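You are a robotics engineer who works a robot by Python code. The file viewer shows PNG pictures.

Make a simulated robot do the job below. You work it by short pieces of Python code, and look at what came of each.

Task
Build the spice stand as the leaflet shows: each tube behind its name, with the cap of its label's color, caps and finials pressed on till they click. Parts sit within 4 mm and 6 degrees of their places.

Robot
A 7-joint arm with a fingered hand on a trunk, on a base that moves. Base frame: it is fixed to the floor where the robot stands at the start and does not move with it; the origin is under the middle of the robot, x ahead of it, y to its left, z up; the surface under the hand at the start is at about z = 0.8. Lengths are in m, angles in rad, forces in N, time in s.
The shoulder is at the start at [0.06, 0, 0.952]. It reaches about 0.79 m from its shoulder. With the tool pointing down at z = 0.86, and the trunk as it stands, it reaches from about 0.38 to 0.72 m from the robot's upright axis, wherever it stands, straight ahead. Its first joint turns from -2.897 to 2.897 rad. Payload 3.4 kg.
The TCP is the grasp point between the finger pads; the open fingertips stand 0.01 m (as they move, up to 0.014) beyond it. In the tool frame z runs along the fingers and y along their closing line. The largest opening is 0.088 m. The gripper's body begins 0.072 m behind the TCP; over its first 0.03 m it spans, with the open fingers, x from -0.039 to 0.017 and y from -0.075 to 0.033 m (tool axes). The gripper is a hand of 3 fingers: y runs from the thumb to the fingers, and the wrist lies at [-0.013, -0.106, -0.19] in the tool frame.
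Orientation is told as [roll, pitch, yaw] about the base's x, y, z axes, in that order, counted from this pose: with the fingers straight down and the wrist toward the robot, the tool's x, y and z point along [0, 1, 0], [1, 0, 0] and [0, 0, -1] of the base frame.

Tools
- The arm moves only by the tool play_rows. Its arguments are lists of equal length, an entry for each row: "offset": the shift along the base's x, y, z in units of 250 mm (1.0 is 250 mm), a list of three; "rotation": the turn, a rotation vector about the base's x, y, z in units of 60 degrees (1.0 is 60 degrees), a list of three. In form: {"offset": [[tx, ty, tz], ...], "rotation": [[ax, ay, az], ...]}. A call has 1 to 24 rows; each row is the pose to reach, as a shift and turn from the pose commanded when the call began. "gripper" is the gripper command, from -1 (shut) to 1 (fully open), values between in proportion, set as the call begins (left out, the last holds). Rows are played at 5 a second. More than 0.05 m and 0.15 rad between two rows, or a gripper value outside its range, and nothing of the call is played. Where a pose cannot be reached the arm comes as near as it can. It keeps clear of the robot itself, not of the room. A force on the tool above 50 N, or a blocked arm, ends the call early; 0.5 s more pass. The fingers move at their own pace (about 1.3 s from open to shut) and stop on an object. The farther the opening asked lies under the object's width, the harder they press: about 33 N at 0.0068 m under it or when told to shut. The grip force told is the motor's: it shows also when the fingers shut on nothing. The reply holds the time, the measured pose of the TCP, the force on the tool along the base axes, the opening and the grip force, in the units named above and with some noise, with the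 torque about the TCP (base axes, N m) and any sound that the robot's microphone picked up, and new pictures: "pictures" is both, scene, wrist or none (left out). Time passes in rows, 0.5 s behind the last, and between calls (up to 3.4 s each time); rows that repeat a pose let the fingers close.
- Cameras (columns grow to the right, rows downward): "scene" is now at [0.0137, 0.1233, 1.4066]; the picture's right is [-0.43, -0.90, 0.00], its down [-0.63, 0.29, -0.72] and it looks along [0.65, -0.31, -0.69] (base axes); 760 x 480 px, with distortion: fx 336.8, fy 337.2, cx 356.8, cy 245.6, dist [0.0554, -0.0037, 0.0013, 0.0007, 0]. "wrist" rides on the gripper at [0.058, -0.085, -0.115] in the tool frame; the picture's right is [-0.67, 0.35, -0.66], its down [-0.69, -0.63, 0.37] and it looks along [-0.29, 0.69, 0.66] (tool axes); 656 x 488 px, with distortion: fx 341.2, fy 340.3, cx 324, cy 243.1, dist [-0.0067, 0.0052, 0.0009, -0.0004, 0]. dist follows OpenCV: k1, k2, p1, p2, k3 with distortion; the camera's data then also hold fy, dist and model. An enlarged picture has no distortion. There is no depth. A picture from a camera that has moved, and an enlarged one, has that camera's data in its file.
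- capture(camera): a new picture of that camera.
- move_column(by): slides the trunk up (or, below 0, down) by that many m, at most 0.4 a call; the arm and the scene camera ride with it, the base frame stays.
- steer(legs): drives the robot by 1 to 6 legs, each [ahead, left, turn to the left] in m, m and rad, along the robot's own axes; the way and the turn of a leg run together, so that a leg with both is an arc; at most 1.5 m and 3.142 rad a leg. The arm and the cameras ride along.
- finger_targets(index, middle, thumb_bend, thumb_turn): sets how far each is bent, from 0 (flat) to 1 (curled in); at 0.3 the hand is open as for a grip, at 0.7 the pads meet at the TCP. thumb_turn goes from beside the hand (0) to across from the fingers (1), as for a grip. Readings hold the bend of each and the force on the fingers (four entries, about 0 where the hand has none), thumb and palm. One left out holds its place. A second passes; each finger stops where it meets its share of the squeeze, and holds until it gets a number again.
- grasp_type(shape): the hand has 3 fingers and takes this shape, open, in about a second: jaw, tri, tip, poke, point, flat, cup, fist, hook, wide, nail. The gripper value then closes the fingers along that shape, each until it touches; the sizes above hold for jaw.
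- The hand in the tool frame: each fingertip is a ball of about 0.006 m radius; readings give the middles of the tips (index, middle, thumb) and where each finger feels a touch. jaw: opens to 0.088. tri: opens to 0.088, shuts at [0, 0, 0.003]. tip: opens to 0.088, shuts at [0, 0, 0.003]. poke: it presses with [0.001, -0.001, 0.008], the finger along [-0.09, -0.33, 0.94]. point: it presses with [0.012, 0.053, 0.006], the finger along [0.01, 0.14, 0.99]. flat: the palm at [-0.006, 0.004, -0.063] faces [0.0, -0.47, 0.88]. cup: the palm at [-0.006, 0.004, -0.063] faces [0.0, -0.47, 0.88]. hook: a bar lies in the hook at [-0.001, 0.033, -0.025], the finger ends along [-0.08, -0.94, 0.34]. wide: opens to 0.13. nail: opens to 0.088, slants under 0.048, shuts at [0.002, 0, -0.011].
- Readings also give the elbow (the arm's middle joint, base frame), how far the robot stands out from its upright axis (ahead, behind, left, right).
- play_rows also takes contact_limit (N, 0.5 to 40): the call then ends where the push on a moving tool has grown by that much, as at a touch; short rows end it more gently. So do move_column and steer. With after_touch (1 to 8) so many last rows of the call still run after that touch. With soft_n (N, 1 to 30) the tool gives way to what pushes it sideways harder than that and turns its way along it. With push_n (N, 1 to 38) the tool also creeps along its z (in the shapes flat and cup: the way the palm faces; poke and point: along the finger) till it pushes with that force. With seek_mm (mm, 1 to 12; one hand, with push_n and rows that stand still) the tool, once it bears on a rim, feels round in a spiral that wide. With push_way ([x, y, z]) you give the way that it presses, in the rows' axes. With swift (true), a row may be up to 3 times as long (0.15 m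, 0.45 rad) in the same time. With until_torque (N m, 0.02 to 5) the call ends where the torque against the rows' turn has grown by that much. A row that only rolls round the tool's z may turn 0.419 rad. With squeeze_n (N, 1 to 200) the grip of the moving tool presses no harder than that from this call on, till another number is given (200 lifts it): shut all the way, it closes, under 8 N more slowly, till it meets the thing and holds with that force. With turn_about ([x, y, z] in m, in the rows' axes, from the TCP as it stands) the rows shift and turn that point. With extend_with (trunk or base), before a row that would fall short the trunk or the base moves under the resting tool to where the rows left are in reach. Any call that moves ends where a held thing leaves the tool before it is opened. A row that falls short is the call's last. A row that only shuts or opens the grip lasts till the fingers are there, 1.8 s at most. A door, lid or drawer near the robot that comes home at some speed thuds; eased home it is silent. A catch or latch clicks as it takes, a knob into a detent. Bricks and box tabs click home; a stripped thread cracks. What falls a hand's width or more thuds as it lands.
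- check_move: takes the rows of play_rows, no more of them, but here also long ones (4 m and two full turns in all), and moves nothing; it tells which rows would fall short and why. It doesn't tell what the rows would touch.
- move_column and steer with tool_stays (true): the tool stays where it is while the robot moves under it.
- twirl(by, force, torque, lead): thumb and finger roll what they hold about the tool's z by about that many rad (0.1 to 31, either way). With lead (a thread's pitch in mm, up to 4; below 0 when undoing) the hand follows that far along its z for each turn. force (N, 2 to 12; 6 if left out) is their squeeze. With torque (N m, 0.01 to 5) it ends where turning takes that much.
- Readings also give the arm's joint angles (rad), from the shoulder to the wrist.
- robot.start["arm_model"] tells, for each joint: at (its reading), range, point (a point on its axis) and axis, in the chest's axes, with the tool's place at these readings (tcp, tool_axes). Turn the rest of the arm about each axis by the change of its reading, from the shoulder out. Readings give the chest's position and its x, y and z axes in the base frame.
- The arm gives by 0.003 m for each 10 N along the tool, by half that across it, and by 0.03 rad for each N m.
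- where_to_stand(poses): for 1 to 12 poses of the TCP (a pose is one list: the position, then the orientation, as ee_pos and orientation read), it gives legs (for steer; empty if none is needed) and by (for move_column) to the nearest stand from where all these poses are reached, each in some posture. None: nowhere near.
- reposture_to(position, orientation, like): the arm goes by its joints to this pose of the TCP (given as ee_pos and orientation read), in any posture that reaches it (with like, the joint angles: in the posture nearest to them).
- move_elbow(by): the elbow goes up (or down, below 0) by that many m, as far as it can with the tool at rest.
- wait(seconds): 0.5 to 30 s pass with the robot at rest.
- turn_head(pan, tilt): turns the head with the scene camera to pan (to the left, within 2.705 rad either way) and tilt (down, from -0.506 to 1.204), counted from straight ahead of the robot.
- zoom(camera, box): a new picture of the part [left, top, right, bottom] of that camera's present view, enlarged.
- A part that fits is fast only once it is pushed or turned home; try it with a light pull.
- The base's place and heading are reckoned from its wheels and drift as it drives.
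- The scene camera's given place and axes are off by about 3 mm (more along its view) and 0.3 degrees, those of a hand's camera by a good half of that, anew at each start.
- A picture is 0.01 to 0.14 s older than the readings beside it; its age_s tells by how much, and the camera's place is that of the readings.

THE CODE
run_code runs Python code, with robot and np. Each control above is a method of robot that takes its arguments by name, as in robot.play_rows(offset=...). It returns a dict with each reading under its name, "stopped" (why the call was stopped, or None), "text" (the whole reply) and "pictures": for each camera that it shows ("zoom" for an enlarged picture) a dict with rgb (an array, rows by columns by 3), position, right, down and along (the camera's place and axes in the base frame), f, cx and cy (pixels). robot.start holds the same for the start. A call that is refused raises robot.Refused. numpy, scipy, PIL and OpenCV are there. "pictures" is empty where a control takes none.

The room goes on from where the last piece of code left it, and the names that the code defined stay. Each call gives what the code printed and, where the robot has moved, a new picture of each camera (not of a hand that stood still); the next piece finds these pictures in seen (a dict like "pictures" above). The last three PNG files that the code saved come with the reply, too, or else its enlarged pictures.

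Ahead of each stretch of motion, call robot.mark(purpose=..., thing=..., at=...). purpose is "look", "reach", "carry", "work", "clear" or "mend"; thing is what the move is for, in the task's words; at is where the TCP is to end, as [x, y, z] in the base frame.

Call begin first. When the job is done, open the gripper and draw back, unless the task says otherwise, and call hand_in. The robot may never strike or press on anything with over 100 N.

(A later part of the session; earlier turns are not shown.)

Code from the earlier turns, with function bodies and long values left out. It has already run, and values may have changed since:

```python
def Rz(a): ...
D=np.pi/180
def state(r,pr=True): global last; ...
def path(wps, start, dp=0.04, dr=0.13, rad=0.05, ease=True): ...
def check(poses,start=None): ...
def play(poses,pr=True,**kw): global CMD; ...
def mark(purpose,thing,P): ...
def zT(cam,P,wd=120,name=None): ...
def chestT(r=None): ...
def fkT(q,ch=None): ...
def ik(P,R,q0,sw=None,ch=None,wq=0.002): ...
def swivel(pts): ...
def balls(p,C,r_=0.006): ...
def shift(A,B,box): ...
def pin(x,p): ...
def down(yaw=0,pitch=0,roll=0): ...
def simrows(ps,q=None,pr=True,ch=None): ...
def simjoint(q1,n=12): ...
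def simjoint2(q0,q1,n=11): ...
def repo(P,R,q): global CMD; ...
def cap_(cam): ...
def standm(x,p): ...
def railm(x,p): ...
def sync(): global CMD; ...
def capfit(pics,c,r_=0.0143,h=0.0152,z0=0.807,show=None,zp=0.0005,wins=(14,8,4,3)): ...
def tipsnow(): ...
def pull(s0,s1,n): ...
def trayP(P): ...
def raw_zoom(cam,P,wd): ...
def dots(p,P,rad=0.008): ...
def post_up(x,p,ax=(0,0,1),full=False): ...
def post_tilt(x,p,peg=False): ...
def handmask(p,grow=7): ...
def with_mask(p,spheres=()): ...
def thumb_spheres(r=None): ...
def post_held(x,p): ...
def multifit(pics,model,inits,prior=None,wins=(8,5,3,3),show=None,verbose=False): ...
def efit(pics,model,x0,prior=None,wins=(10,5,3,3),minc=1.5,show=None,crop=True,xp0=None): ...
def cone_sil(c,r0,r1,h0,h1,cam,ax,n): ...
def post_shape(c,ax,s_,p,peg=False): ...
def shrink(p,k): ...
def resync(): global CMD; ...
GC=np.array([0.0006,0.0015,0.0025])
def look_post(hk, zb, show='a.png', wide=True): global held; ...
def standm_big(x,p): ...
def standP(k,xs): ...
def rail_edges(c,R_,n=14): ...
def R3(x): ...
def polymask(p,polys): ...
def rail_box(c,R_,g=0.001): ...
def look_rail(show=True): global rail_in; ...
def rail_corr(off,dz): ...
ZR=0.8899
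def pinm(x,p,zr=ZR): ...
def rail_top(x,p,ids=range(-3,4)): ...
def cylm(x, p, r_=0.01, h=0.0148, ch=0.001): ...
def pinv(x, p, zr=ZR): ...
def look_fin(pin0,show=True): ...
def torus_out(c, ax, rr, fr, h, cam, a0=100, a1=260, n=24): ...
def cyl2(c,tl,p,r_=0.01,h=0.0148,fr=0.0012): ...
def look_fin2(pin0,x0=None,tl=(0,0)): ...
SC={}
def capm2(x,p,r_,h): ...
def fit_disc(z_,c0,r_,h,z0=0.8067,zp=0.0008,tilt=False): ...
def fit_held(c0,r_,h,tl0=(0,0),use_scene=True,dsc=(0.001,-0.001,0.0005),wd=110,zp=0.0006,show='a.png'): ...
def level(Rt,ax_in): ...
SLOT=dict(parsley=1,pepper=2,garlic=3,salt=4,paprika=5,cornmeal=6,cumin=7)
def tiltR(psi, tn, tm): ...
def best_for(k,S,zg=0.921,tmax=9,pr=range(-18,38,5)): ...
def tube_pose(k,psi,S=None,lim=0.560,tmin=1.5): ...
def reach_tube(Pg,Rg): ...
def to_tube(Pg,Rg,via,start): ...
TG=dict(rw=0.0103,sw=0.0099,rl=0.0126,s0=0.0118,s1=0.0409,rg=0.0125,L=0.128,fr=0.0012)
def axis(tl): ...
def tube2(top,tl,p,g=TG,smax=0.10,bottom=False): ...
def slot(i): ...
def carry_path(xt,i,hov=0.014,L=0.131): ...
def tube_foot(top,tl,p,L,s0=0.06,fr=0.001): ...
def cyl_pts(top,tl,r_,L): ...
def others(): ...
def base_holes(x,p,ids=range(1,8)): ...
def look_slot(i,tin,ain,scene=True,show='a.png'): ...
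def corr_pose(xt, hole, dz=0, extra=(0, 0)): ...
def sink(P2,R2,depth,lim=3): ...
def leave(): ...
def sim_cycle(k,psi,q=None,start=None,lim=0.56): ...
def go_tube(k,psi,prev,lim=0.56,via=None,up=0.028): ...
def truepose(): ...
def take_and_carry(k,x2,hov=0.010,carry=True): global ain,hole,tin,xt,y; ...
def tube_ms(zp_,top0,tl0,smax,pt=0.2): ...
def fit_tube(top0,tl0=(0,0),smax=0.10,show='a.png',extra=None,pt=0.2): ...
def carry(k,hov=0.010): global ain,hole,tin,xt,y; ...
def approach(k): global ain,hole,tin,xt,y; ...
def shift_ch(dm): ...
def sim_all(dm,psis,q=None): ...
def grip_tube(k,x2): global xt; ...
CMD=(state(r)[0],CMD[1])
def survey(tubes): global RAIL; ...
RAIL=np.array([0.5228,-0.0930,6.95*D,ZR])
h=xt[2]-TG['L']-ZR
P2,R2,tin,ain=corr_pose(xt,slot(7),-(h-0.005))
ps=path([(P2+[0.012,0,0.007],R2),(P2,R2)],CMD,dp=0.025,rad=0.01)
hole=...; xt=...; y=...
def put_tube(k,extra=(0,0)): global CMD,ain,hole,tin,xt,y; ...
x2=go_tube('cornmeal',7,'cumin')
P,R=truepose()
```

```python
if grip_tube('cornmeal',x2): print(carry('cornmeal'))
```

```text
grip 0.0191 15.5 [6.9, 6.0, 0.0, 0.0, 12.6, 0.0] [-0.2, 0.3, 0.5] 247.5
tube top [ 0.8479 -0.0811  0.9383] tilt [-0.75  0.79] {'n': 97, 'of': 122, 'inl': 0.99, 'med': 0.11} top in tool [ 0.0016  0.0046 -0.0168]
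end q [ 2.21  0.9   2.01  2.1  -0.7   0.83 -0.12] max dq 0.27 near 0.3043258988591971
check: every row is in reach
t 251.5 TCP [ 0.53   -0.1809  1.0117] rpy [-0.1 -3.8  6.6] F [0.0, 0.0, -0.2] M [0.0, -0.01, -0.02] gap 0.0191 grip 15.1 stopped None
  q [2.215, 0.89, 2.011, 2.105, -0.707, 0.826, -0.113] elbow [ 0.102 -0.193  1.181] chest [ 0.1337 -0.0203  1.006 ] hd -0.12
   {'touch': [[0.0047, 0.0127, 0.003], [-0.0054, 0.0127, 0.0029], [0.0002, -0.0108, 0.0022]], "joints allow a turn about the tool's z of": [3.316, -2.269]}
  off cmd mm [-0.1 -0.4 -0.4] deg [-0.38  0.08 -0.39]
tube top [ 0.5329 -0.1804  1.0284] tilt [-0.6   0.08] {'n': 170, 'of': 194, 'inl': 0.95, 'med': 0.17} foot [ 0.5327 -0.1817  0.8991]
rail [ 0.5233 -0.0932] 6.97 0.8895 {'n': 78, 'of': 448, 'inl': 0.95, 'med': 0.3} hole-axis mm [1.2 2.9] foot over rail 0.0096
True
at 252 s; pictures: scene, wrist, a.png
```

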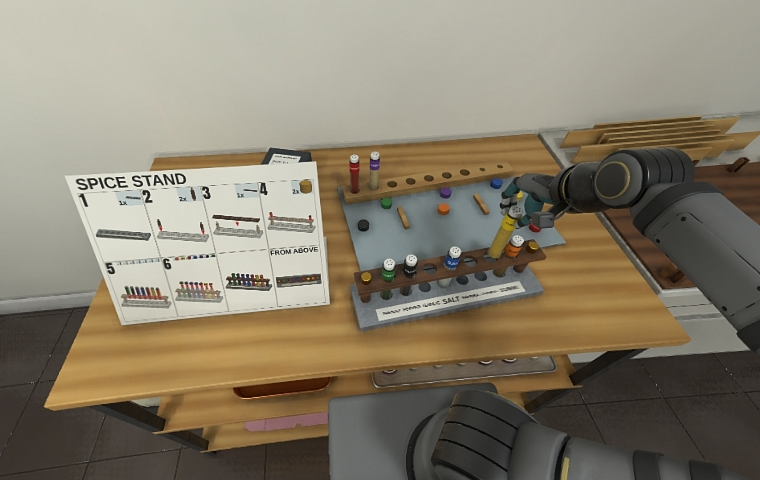

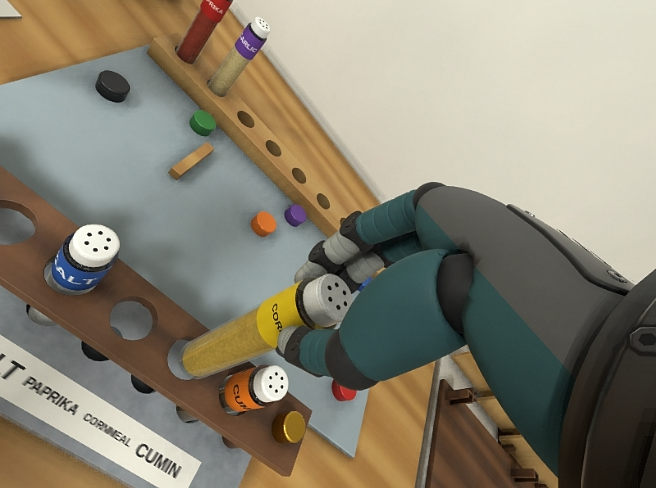

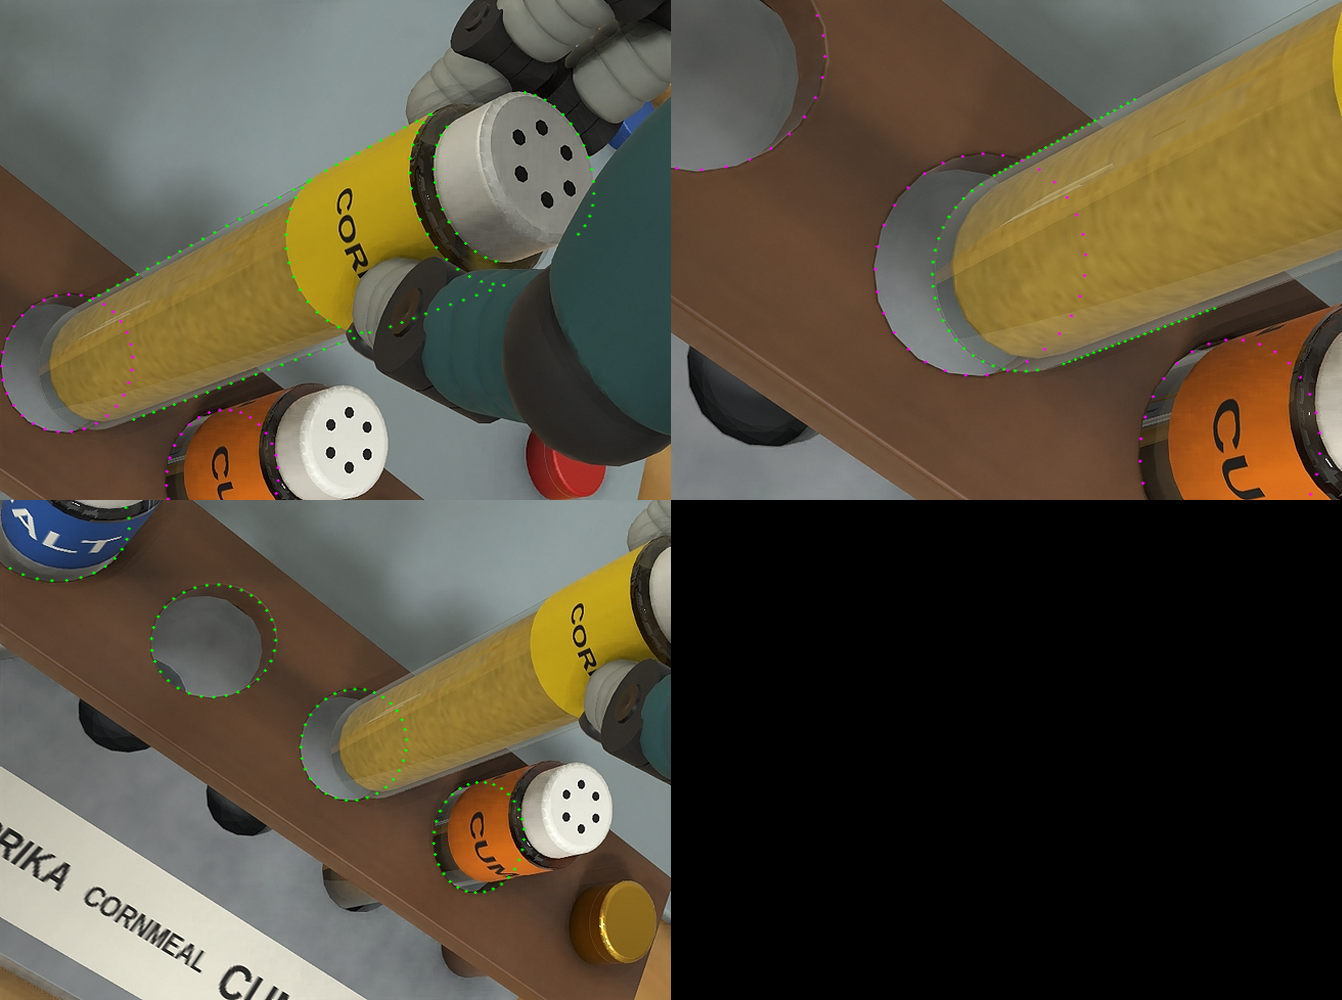

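```python
put_tube('cornmeal')
```

```text
[ 0.5317 -0.1796  0.9183] [-0.3, 0.0, 1.5] stopped in row 22: the force on the tool changed by as much as was asked; the commanded pose now lies on the row's line, as far along as the tool got None [2.166, 0.862, 1.752, 2.279, -0.833, 0.534, -0.096]
resync mm [-1.2 -0.1 -0.3]
tube top [ 0.5329 -0.1772  0.9356] tilt [ 0.16 -0.53] {'n': 80, 'of': 122, 'inl': 0.99, 'med': 0.19} foot [ 0.5341 -0.1769  0.8063]
rail [ 0.5226 -0.0924] 6.99 0.8901 {'n': 43, 'of': 448, 'inl': 0.86, 'med': 0.41} hole-axis mm [-0.2 -1. ] foot over rail -0.0838
at 257 s; pictures: scene, wrist, a.png, c.png
```

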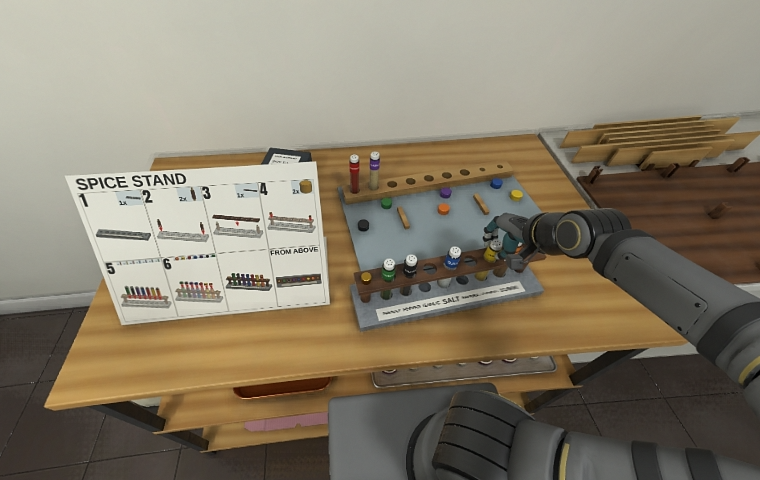

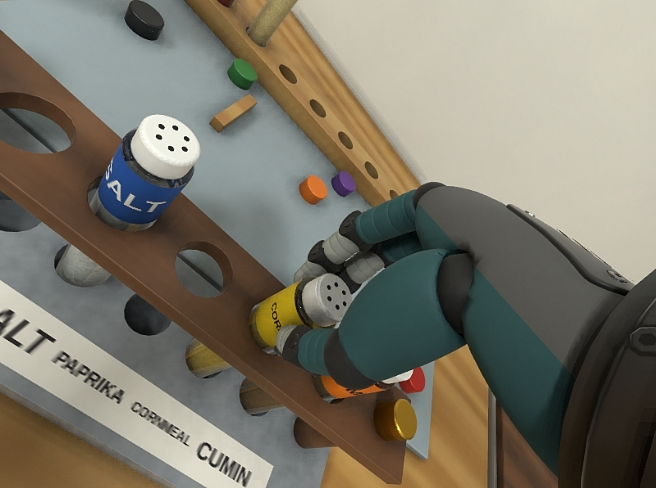

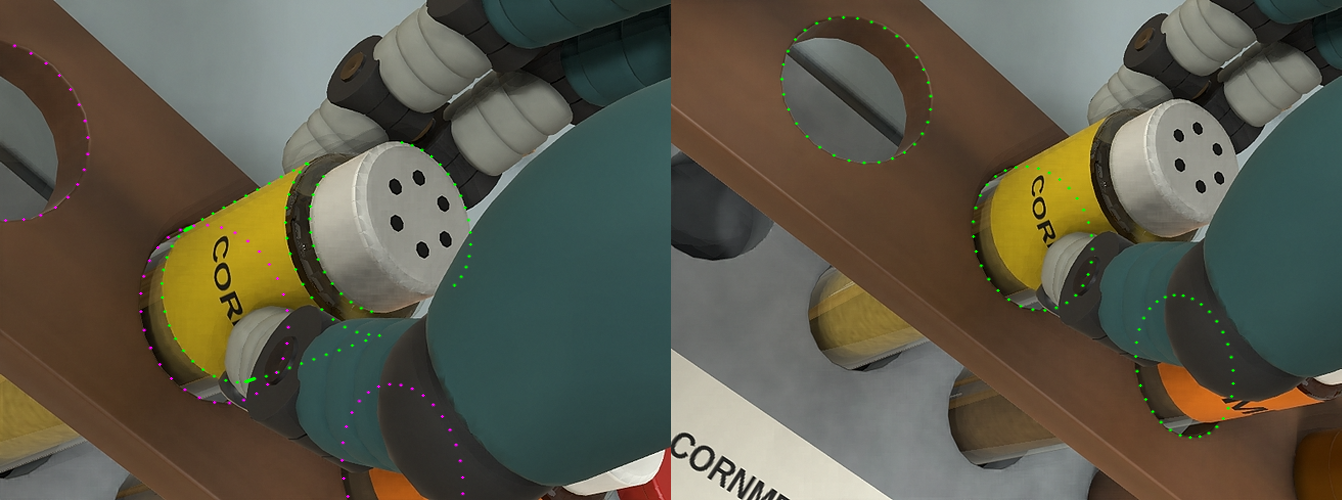

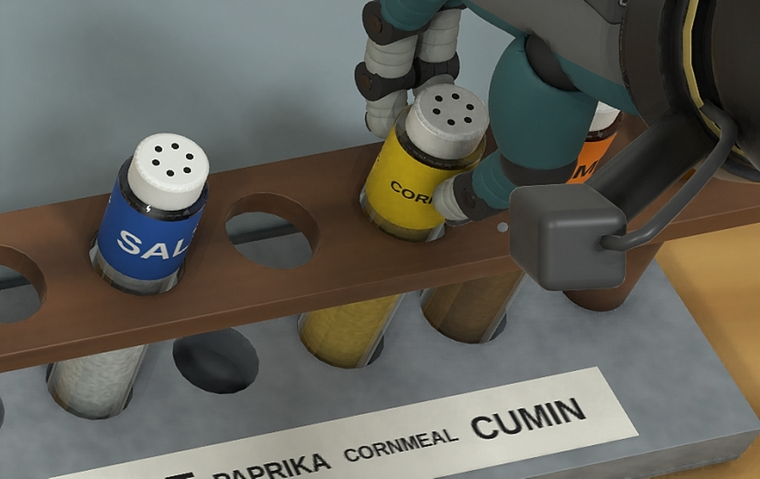

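```python
placed=[1,2,4,7,6]
def carry_path(xt,i,hov=0.014,L=0.131):
    P,R=truepose();tin=R.T@(xt[:3]-P);ain=R.T@axis(xt[3:]);Rc=level(CMD[1],ain)
    tgt=slot(i)+[0,0,hov+L]-Rc@tin;P0=CMD[0];R0_=CMD[1];nrm=Rz(RAIL[2])@[1,0,0]
    a=[(P0+[0,0,0.006],R0_),(P0+[0,0,0.016],R0_),(P0+[0,0,0.029],R0_)]
    b=path([(P0+[-0.012,0,0.045],R0_),(P0+[-0.09,np.clip(0.3*(tgt[1]-P0[1]),-0.05,0.05),0.085],Rc),(tgt+0.085*nrm+[0,0,0.004],Rc),(tgt,Rc)],a[-1],dp=0.04,rad=0.04)
    return a+b,tin,ain
x2=go_tube('paprika',12,'cornmeal')
P,R=truepose();print((R.T@(x2[:3]-[0,0,0.0185]-P)-GC)*1000)
```

```text
paprika psi 12 tilt 1.5 far 0.544 near 0.29
min q2 0.65 max dq 0.2 end [ 0.34  1.07  1.03  0.96 -1.06  0.83  0.32]
check: every row is in reach
left [0.0, -0.5, 0.0] None None 0.042
t 263.4 TCP [0.8252 0.0715 0.9226] rpy [-0.7 -1.5 11.5] F [0.5, -0.2, -0.5] M [0.03, -0.01, -0.01] gap 0.0421 grip 0.1 stopped None
  q [0.316, 1.033, 0.955, 0.963, -0.984, 0.808, 0.309] elbow [ 0.427 -0.066  1.12 ] chest [ 0.1337 -0.0195  1.0055] hd -0.12
   {"joints allow a turn about the tool's z of": [0.873, -0.524]}
  off cmd mm [-0.3 -0.   0.1] deg [-0.41 -0.17 -0.48]
tube top [0.8267 0.0734 0.9378] tilt [0.02 0.01] {'n': 118, 'of': 122, 'inl': 0.97, 'med': 0.1} top in tool [ 0.0005  0.002  -0.0144]
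grip point in tool - GC mm [1.  0.2 0.8]
[0.138  0.0473 1.641 ]
at 263 s; pictures: scene, wrist, a.png
```

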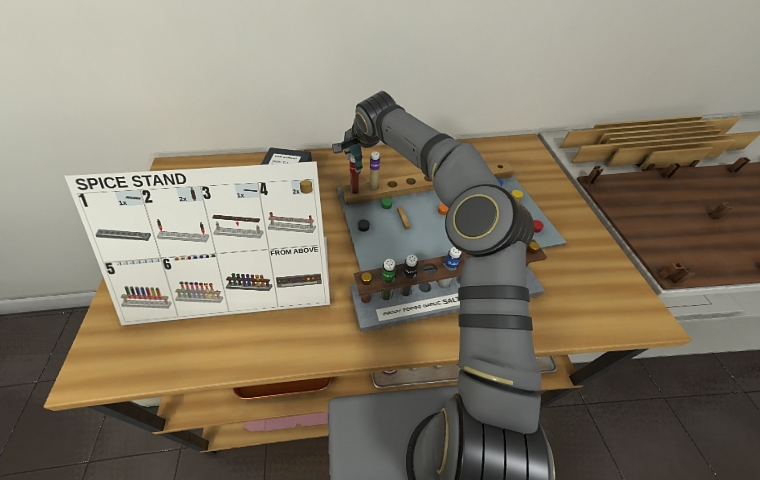

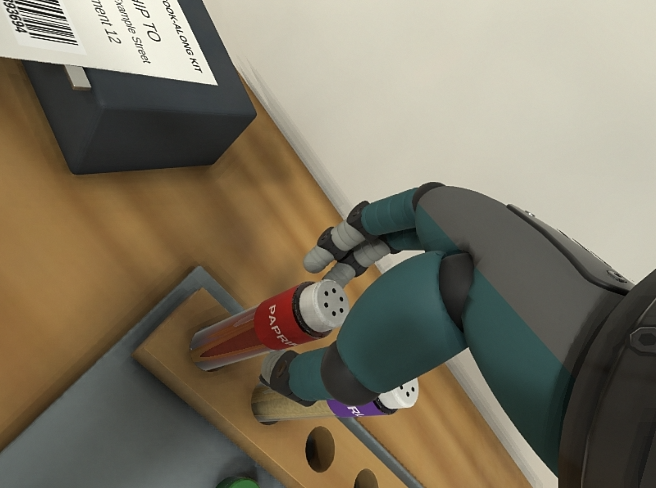

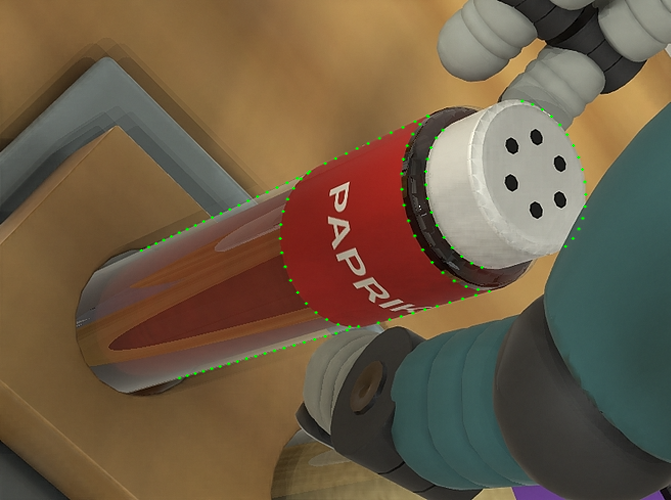

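```python
if grip_tube('paprika',x2):
    ps,tin,ain=carry_path(xt,5,hov=0.010,L=TG['L'])
    for p_,R_ in ps: print((Rz(-RAIL[2])@(p_+R_@tin-slot(5))-[0,0,TG['L']]).round(3))
```

```text
grip 0.0194 15.1 [6.4, 6.4, 0.0, 0.1, 12.8, 0.0] [0.8, 0.2, 0.2] 265.4
tube top [0.8275 0.0738 0.9378] tilt [-0.28  0.4 ] {'n': 95, 'of': 122, 'inl': 0.99, 'med': 0.11} top in tool [ 0.0006  0.0028 -0.0145]
[ 0.323  0.171 -0.076]
[ 0.323  0.171 -0.066]
[ 0.323  0.171 -0.053]
[ 0.314  0.171 -0.042]
[ 0.281  0.158 -0.023]
[ 0.248  0.142 -0.008]
[0.218 0.122 0.002]
[0.19  0.097 0.006]
[0.162 0.071 0.008]
[0.134 0.045 0.01 ]
[0.105 0.02  0.012]
[0.073 0.004 0.013]
[ 0.036 -0.     0.012]
[0.011 0.    0.011]
[0.   0.   0.01]
at 265 s; pictures: scene, wrist, a.png
```

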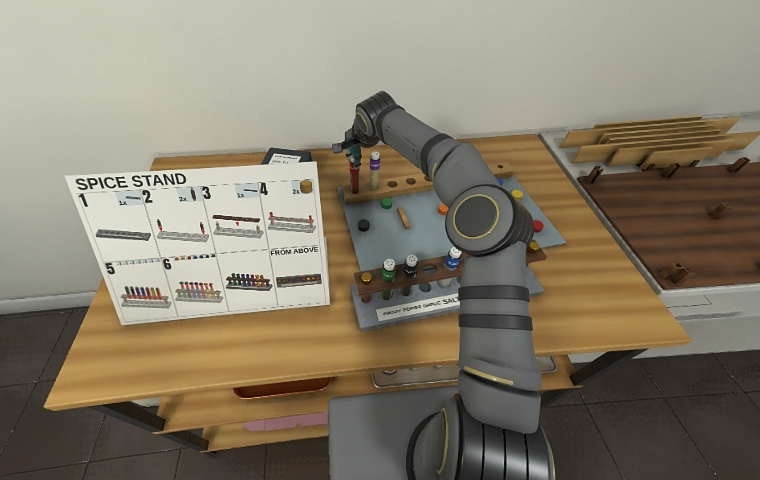

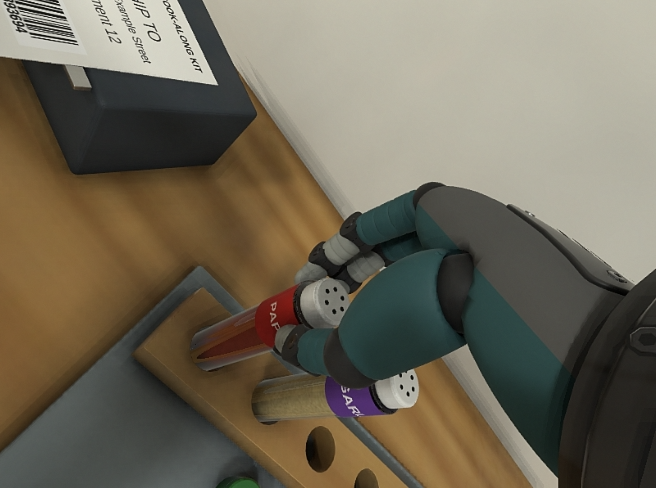

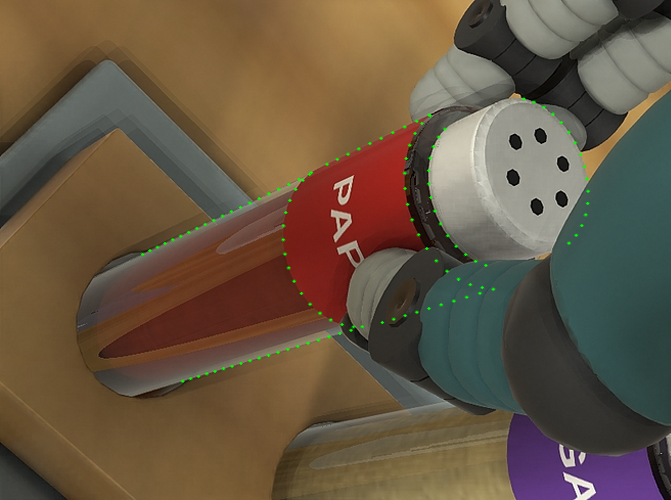

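```python
print(carry('paprika'))
```

```text
end q [ 2.19  0.9   2.1   2.16 -0.7   0.87 -0.08] max dq 0.23 near 0.28820965081241595
check: every row is in reach
t 269.8 TCP [ 0.5269 -0.137   1.0174] rpy [-0.8 -2.  12. ] F [0.5, -0.9, -0.4] M [-0.02, -0.03, 0.0] gap 0.0193 grip 14.9 stopped None
  q [2.196, 0.871, 2.1, 2.152, -0.675, 0.86, -0.096] elbow [ 0.108 -0.191  1.187] chest [ 0.1339 -0.0193  1.0045] hd -0.12
   {'touch': [[0.005, 0.0126, 0.0027], [-0.0074, 0.0122, 0.003], [-0.0013, -0.0104, 0.0012]], "joints allow a turn about the tool's z of": [3.491, -2.269]}
  off cmd mm [1.  0.1 2.8] deg [-0.25 -0.06 -0.03]
tube top [ 0.5292 -0.1354  1.0305] tilt [0.13 0.14] {'n': 169, 'of': 194, 'inl': 0.95, 'med': 0.24} foot [ 0.5288 -0.1351  0.9012]
rail [ 0.5237 -0.0918] 6.93 0.8883 {'n': 70, 'of': 448, 'inl': 0.96, 'med': 0.3} hole-axis mm [0.1 0.5] foot over rail 0.0129
True
at 270 s; pictures: scene, wrist, a.png
```

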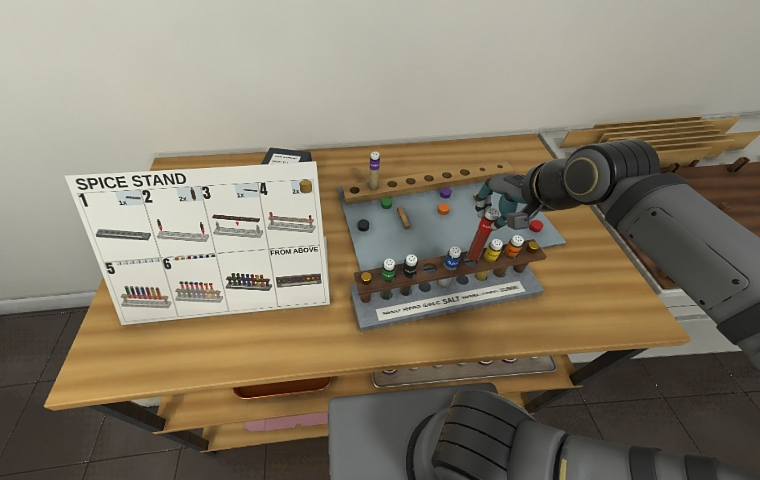

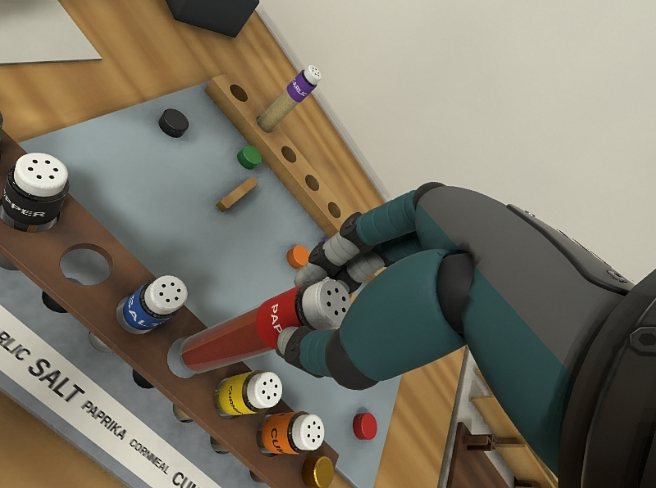

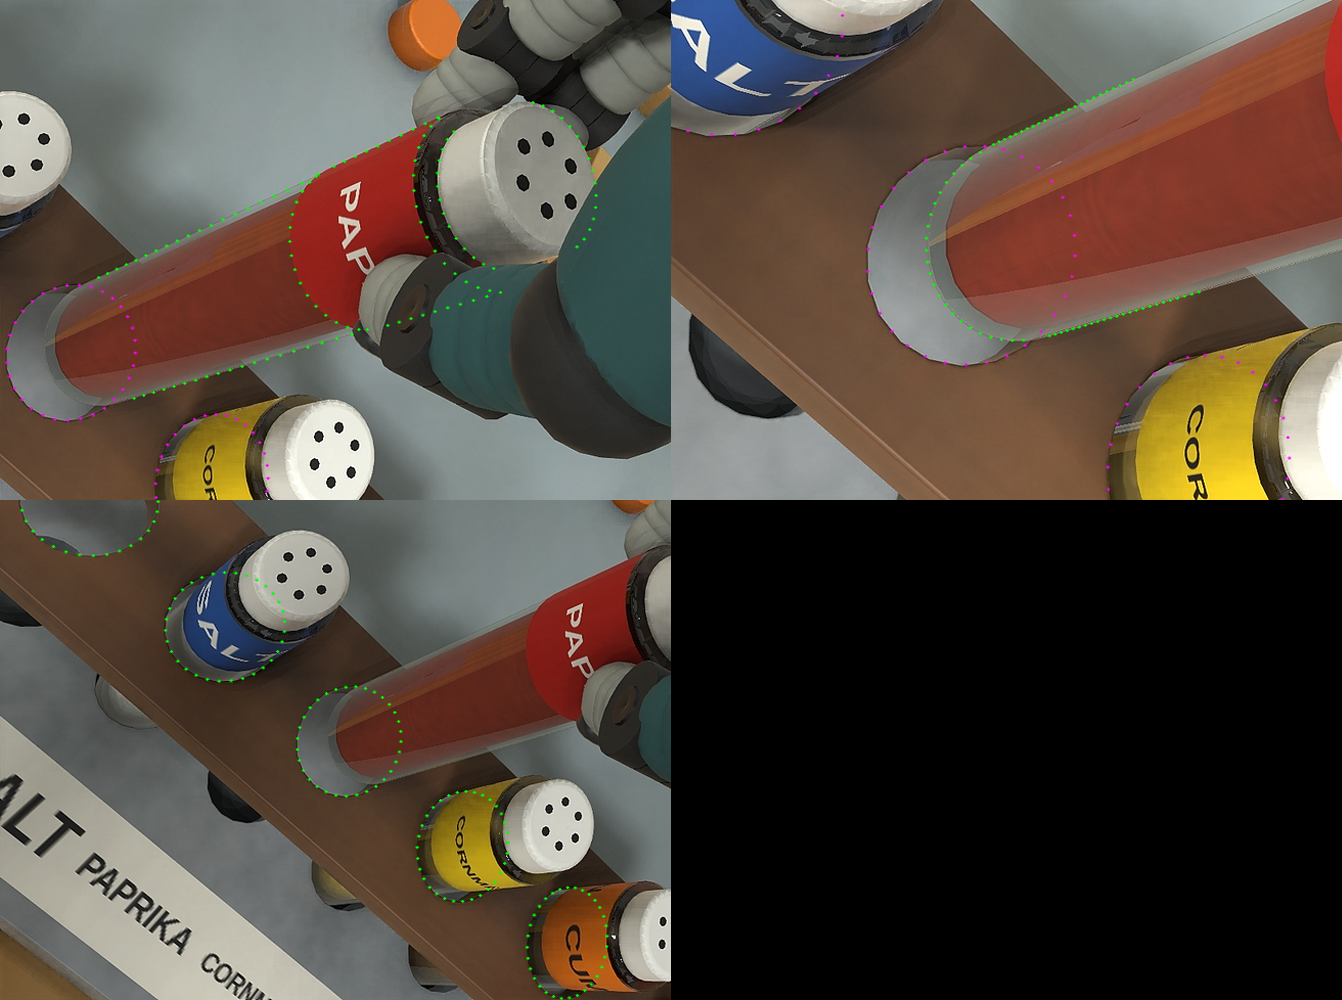

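```python
put_tube('paprika',(0,-0.0003))
```

```text
[ 0.5263 -0.1362  0.9196] [-0.8, -0.3, 1.5] stopped in row 22: the force on the tool changed by as much as was asked; the commanded pose now lies on the row's line, as far along as the tool got None [2.157, 0.824, 1.841, 2.344, -0.81, 0.55, -0.079]
resync mm [-0.4  0.2  0.3]
tube top [ 0.5283 -0.1356  0.9351] tilt [ 0.15 -0.15] {'n': 77, 'of': 122, 'inl': 0.99, 'med': 0.21} foot [ 0.5286 -0.1353  0.8058]
rail [ 0.5226 -0.0924] 6.95 0.8893 {'n': 30, 'of': 448, 'inl': 0.93, 'med': 0.3} hole-axis mm [-0.6  0.2] foot over rail -0.0835
at 275 s; pictures: scene, wrist, a.png, c.png
```

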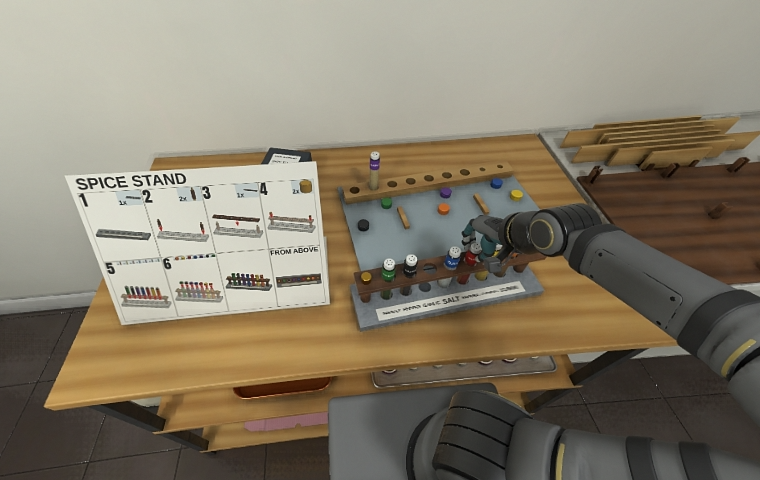

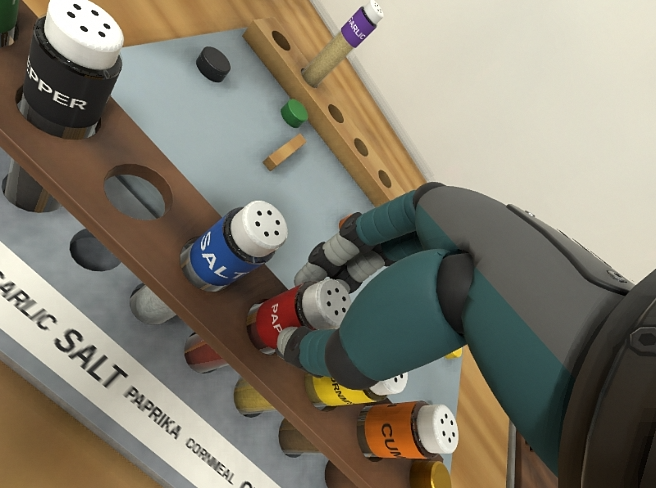

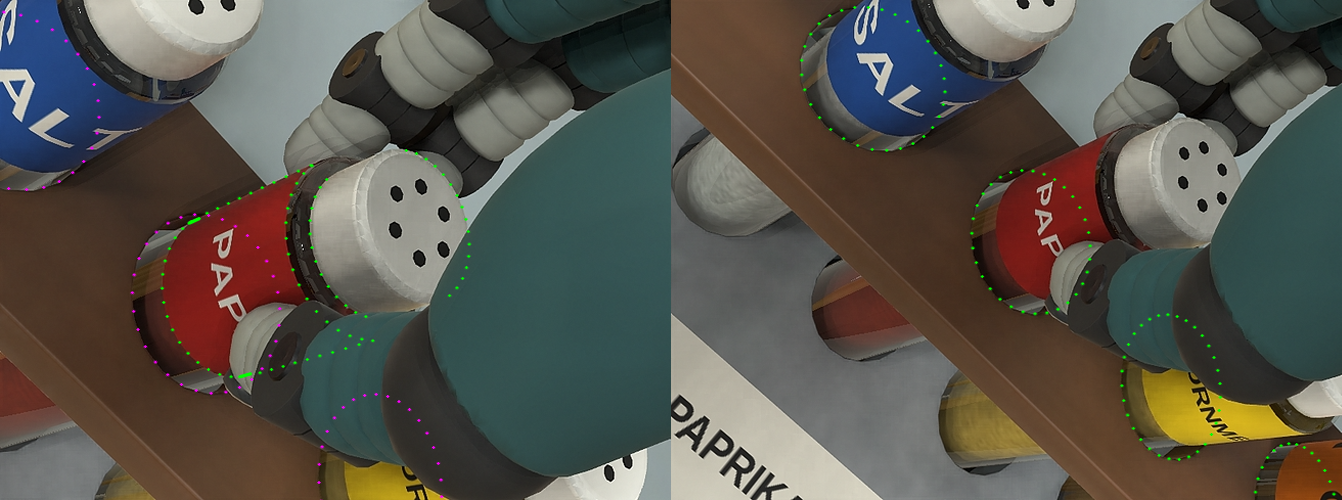

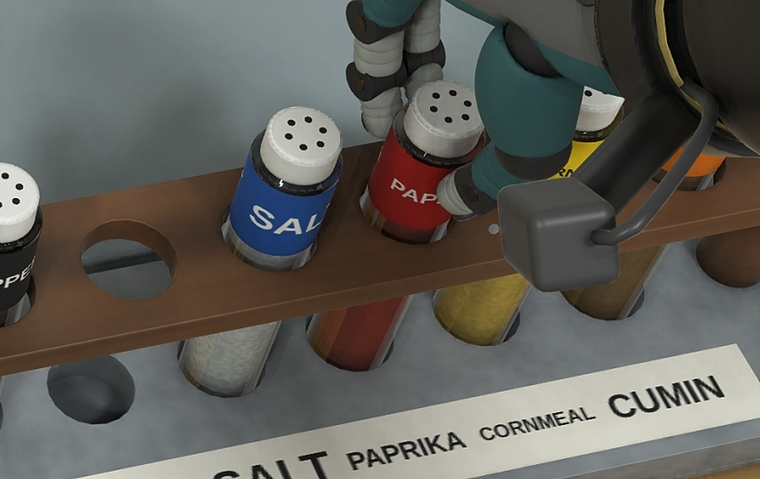

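```python
placed=[1,2,4,7,6,5]
x2=go_tube('garlic',28,'paprika')
P,R=truepose();print((R.T@(x2[:3]-[0,0,0.0185]-P)-GC)*1000)
```

```text
garlic psi 28 tilt 2.0 far 0.56 near 0.266
min q2 0.74 max dq 0.24 end [ 0.44  1.21  1.22  0.78 -0.92  0.93 -0.27]
check: every row is in reach
left [-0.1, 0.0, -0.3] None None 0.0409
t 281.3 TCP [0.8331 0.0193 0.9222] rpy [-1.  -1.9 27.6] F [0.0, 0.3, -0.4] M [0.01, 0.0, -0.01] gap 0.0419 grip 0.0 stopped None
  q [0.438, 1.18, 1.152, 0.796, -0.857, 0.902, -0.271] elbow [ 0.431 -0.097  1.093] chest [ 0.1351 -0.0208  1.0058] hd -0.12
   {"joints allow a turn about the tool's z of": [1.222, -0.175]}
  off cmd mm [ 0.6  0.1 -0.3] deg [-0.02 -0.15 -0.44]
tube top [0.8324 0.022  0.9381] tilt [-0.05 -0.08] {'n': 122, 'of': 122, 'inl': 0.98, 'med': 0.12} top in tool [ 0.0019  0.0025 -0.0152]
grip point in tool - GC mm [ 2.1 -0.9  0.1]
[1.6452 0.3904 0.7611]
at 281 s; pictures: scene, wrist, a.png
```

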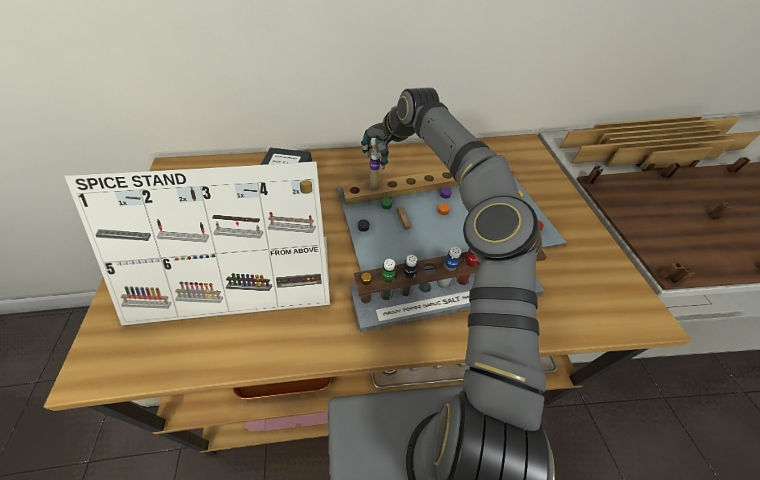

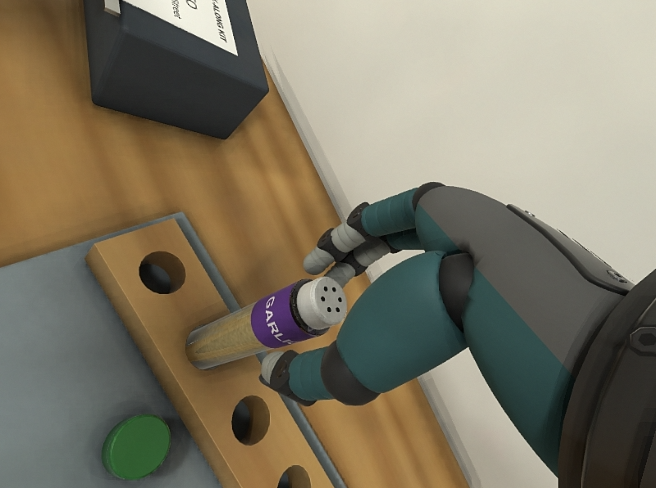

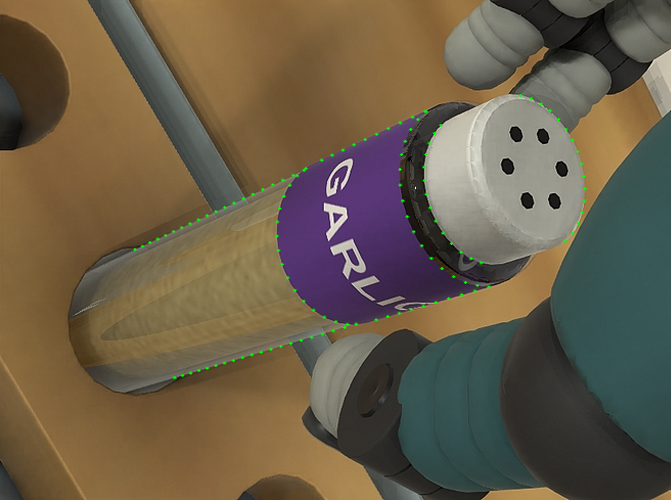

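```python
if grip_tube('garlic',x2): print(carry('garlic'))
```

```text
grip 0.0187 9.1 [4.0, 2.1, 0.1, 0.0, 6.3, 0.0] [0.1, 0.1, 0.0] 282.9
tube top [0.8328 0.0228 0.938 ] tilt [-0.4  0.1] {'n': 104, 'of': 122, 'inl': 0.97, 'med': 0.1} top in tool [ 0.0023  0.0031 -0.0151]
end q [ 2.05  0.97  2.18  2.25 -0.68  0.91 -0.11] max dq 0.25 near 0.26411365284983085
check: every row is in reach
t 287.1 TCP [ 0.5162 -0.0534  1.0138] rpy [-1.  -1.9 27.6] F [0.5, -0.4, 0.0] M [0.03, 0.01, 0.04] gap 0.0166 grip 15.3 stopped None
  q [2.065, 0.934, 2.187, 2.234, -0.649, 0.894, -0.138] elbow [ 0.127 -0.207  1.175] chest [ 0.1338 -0.0203  1.003 ] hd -0.12
   {'touch': [[0.0073, 0.0117, 0.0036], [-0.0047, 0.0089, 0.0035], [0.0006, -0.0126, 0.0025]], "joints allow a turn about the tool's z of": [3.84, -2.793]}
  off cmd mm [-0.3  0.2 -0.2] deg [-0.4   0.09 -0.44]
tube top [ 0.5176 -0.049   1.0292] tilt [-1.65 -0.59] {'n': 174, 'of': 194, 'inl': 0.98, 'med': 0.17} foot [ 0.5189 -0.0527  0.8999]
rail [ 0.5239 -0.0916] 7.04 0.8894 {'n': 52, 'of': 448, 'inl': 0.85, 'med': 0.3} hole-axis mm [-0.4  4.3] foot over rail 0.0106
True
at 287 s; pictures: scene, wrist, a.png
```

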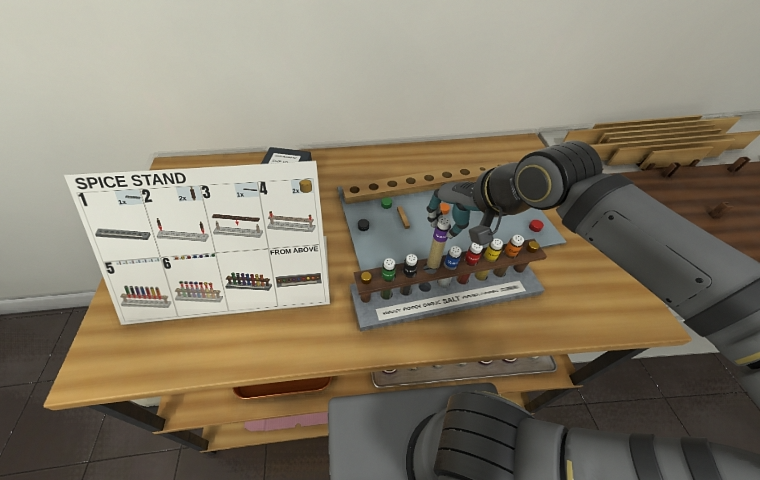

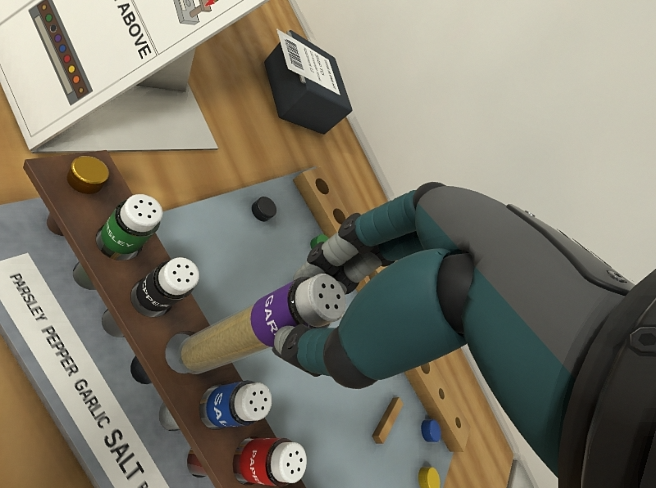

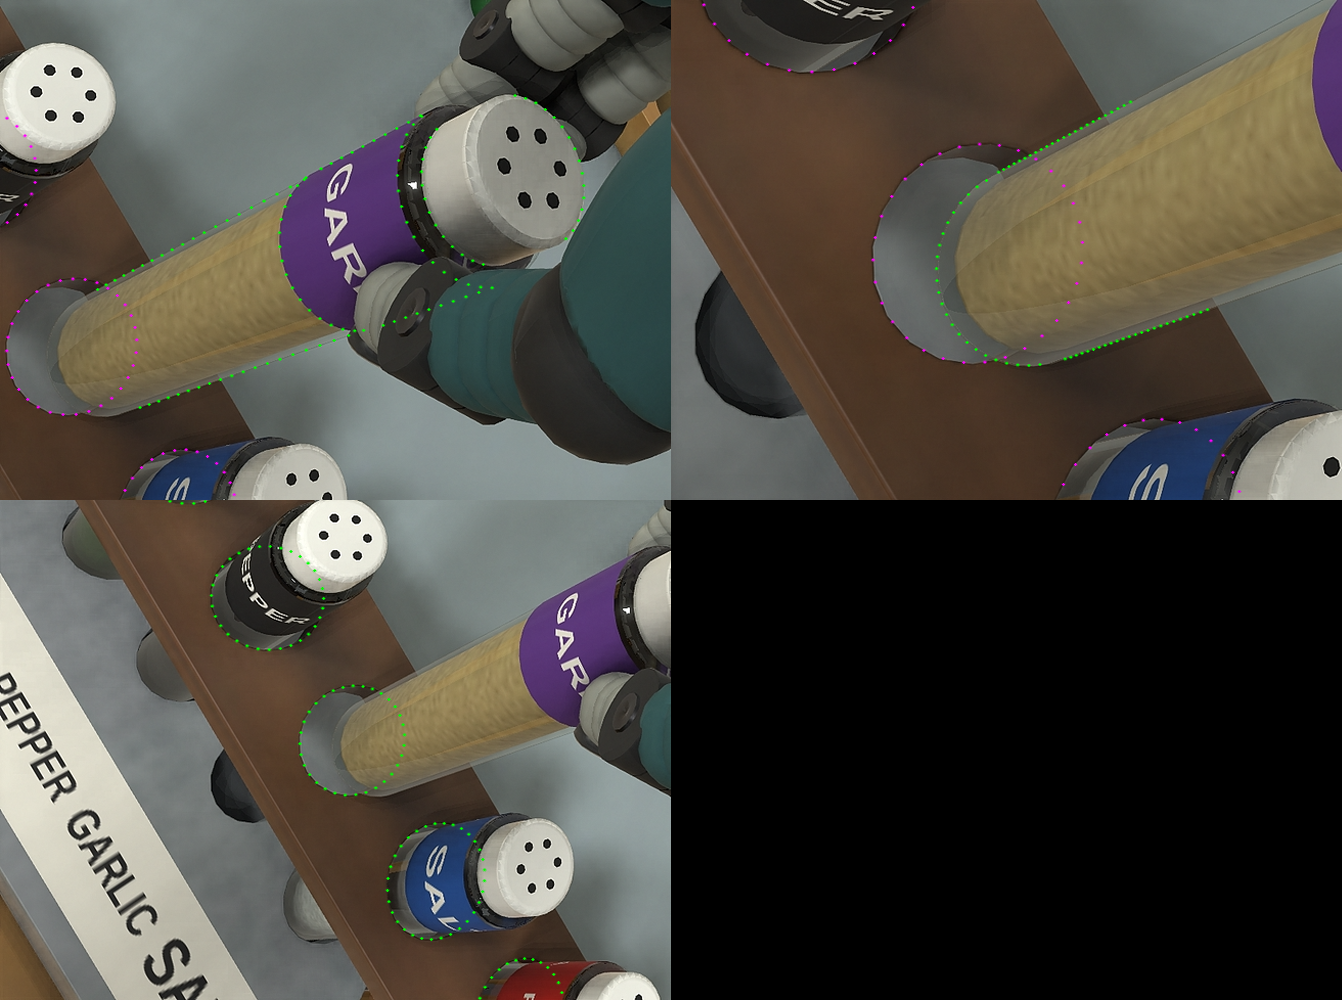

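```python
approach('garlic')
```

```text
[ 0.517 -0.053  1.006] [ 2.05  0.95  2.15  2.24 -0.64  0.88 -0.15] elb [ 0.127 -0.212  1.17 ] sw -58 err 0.0
[ 0.517 -0.053  0.976] [ 2.05  0.95  2.08  2.31 -0.68  0.79 -0.15] elb [ 0.126 -0.214  1.168] sw -57 err 0.0
[ 0.517 -0.053  0.946] [ 2.05  0.94  2.    2.37 -0.73  0.7  -0.16] elb [ 0.129 -0.214  1.169] sw -56 err 0.0
[ 0.517 -0.053  0.918] [ 2.03  0.92  1.91  2.42 -0.77  0.6  -0.16] elb [ 0.134 -0.214  1.171] sw -54 err 0.0
check: every row is in reach
t 288.0 TCP [ 0.5166 -0.0515  1.0063] rpy [ 0.6 -2.4 27.6] F [-0.1, 0.4, 0.0] M [0.03, 0.01, 0.03] gap 0.0166 grip 15.2 stopped None
  q [2.056, 0.948, 2.152, 2.244, -0.644, 0.874, -0.143] elbow [ 0.124 -0.209  1.171] chest [ 0.1338 -0.0203  1.003 ] hd -0.12
   {'touch': [[0.0069, 0.0116, 0.0034], [-0.0056, 0.0099, 0.0035], [0.0006, -0.0117, 0.0028]], "joints allow a turn about the tool's z of": [3.84, -2.793]}
  off cmd mm [-0.8  1.4 -0.1] deg [-0.39 -0.2  -0.38]
tube top [ 0.5177 -0.0485  1.0218] tilt [ 0.03 -0.34] {'n': 175, 'of': 194, 'inl': 0.99, 'med': 0.14} foot [ 0.5184 -0.0485  0.8925]
rail [ 0.5233 -0.0912] 6.92 0.8893 {'n': 58, 'of': 448, 'inl': 0.91, 'med': 0.27} hole-axis mm [-0.3  0.2] foot over rail 0.0032
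at 288 s; pictures: scene, wrist, a.png
```

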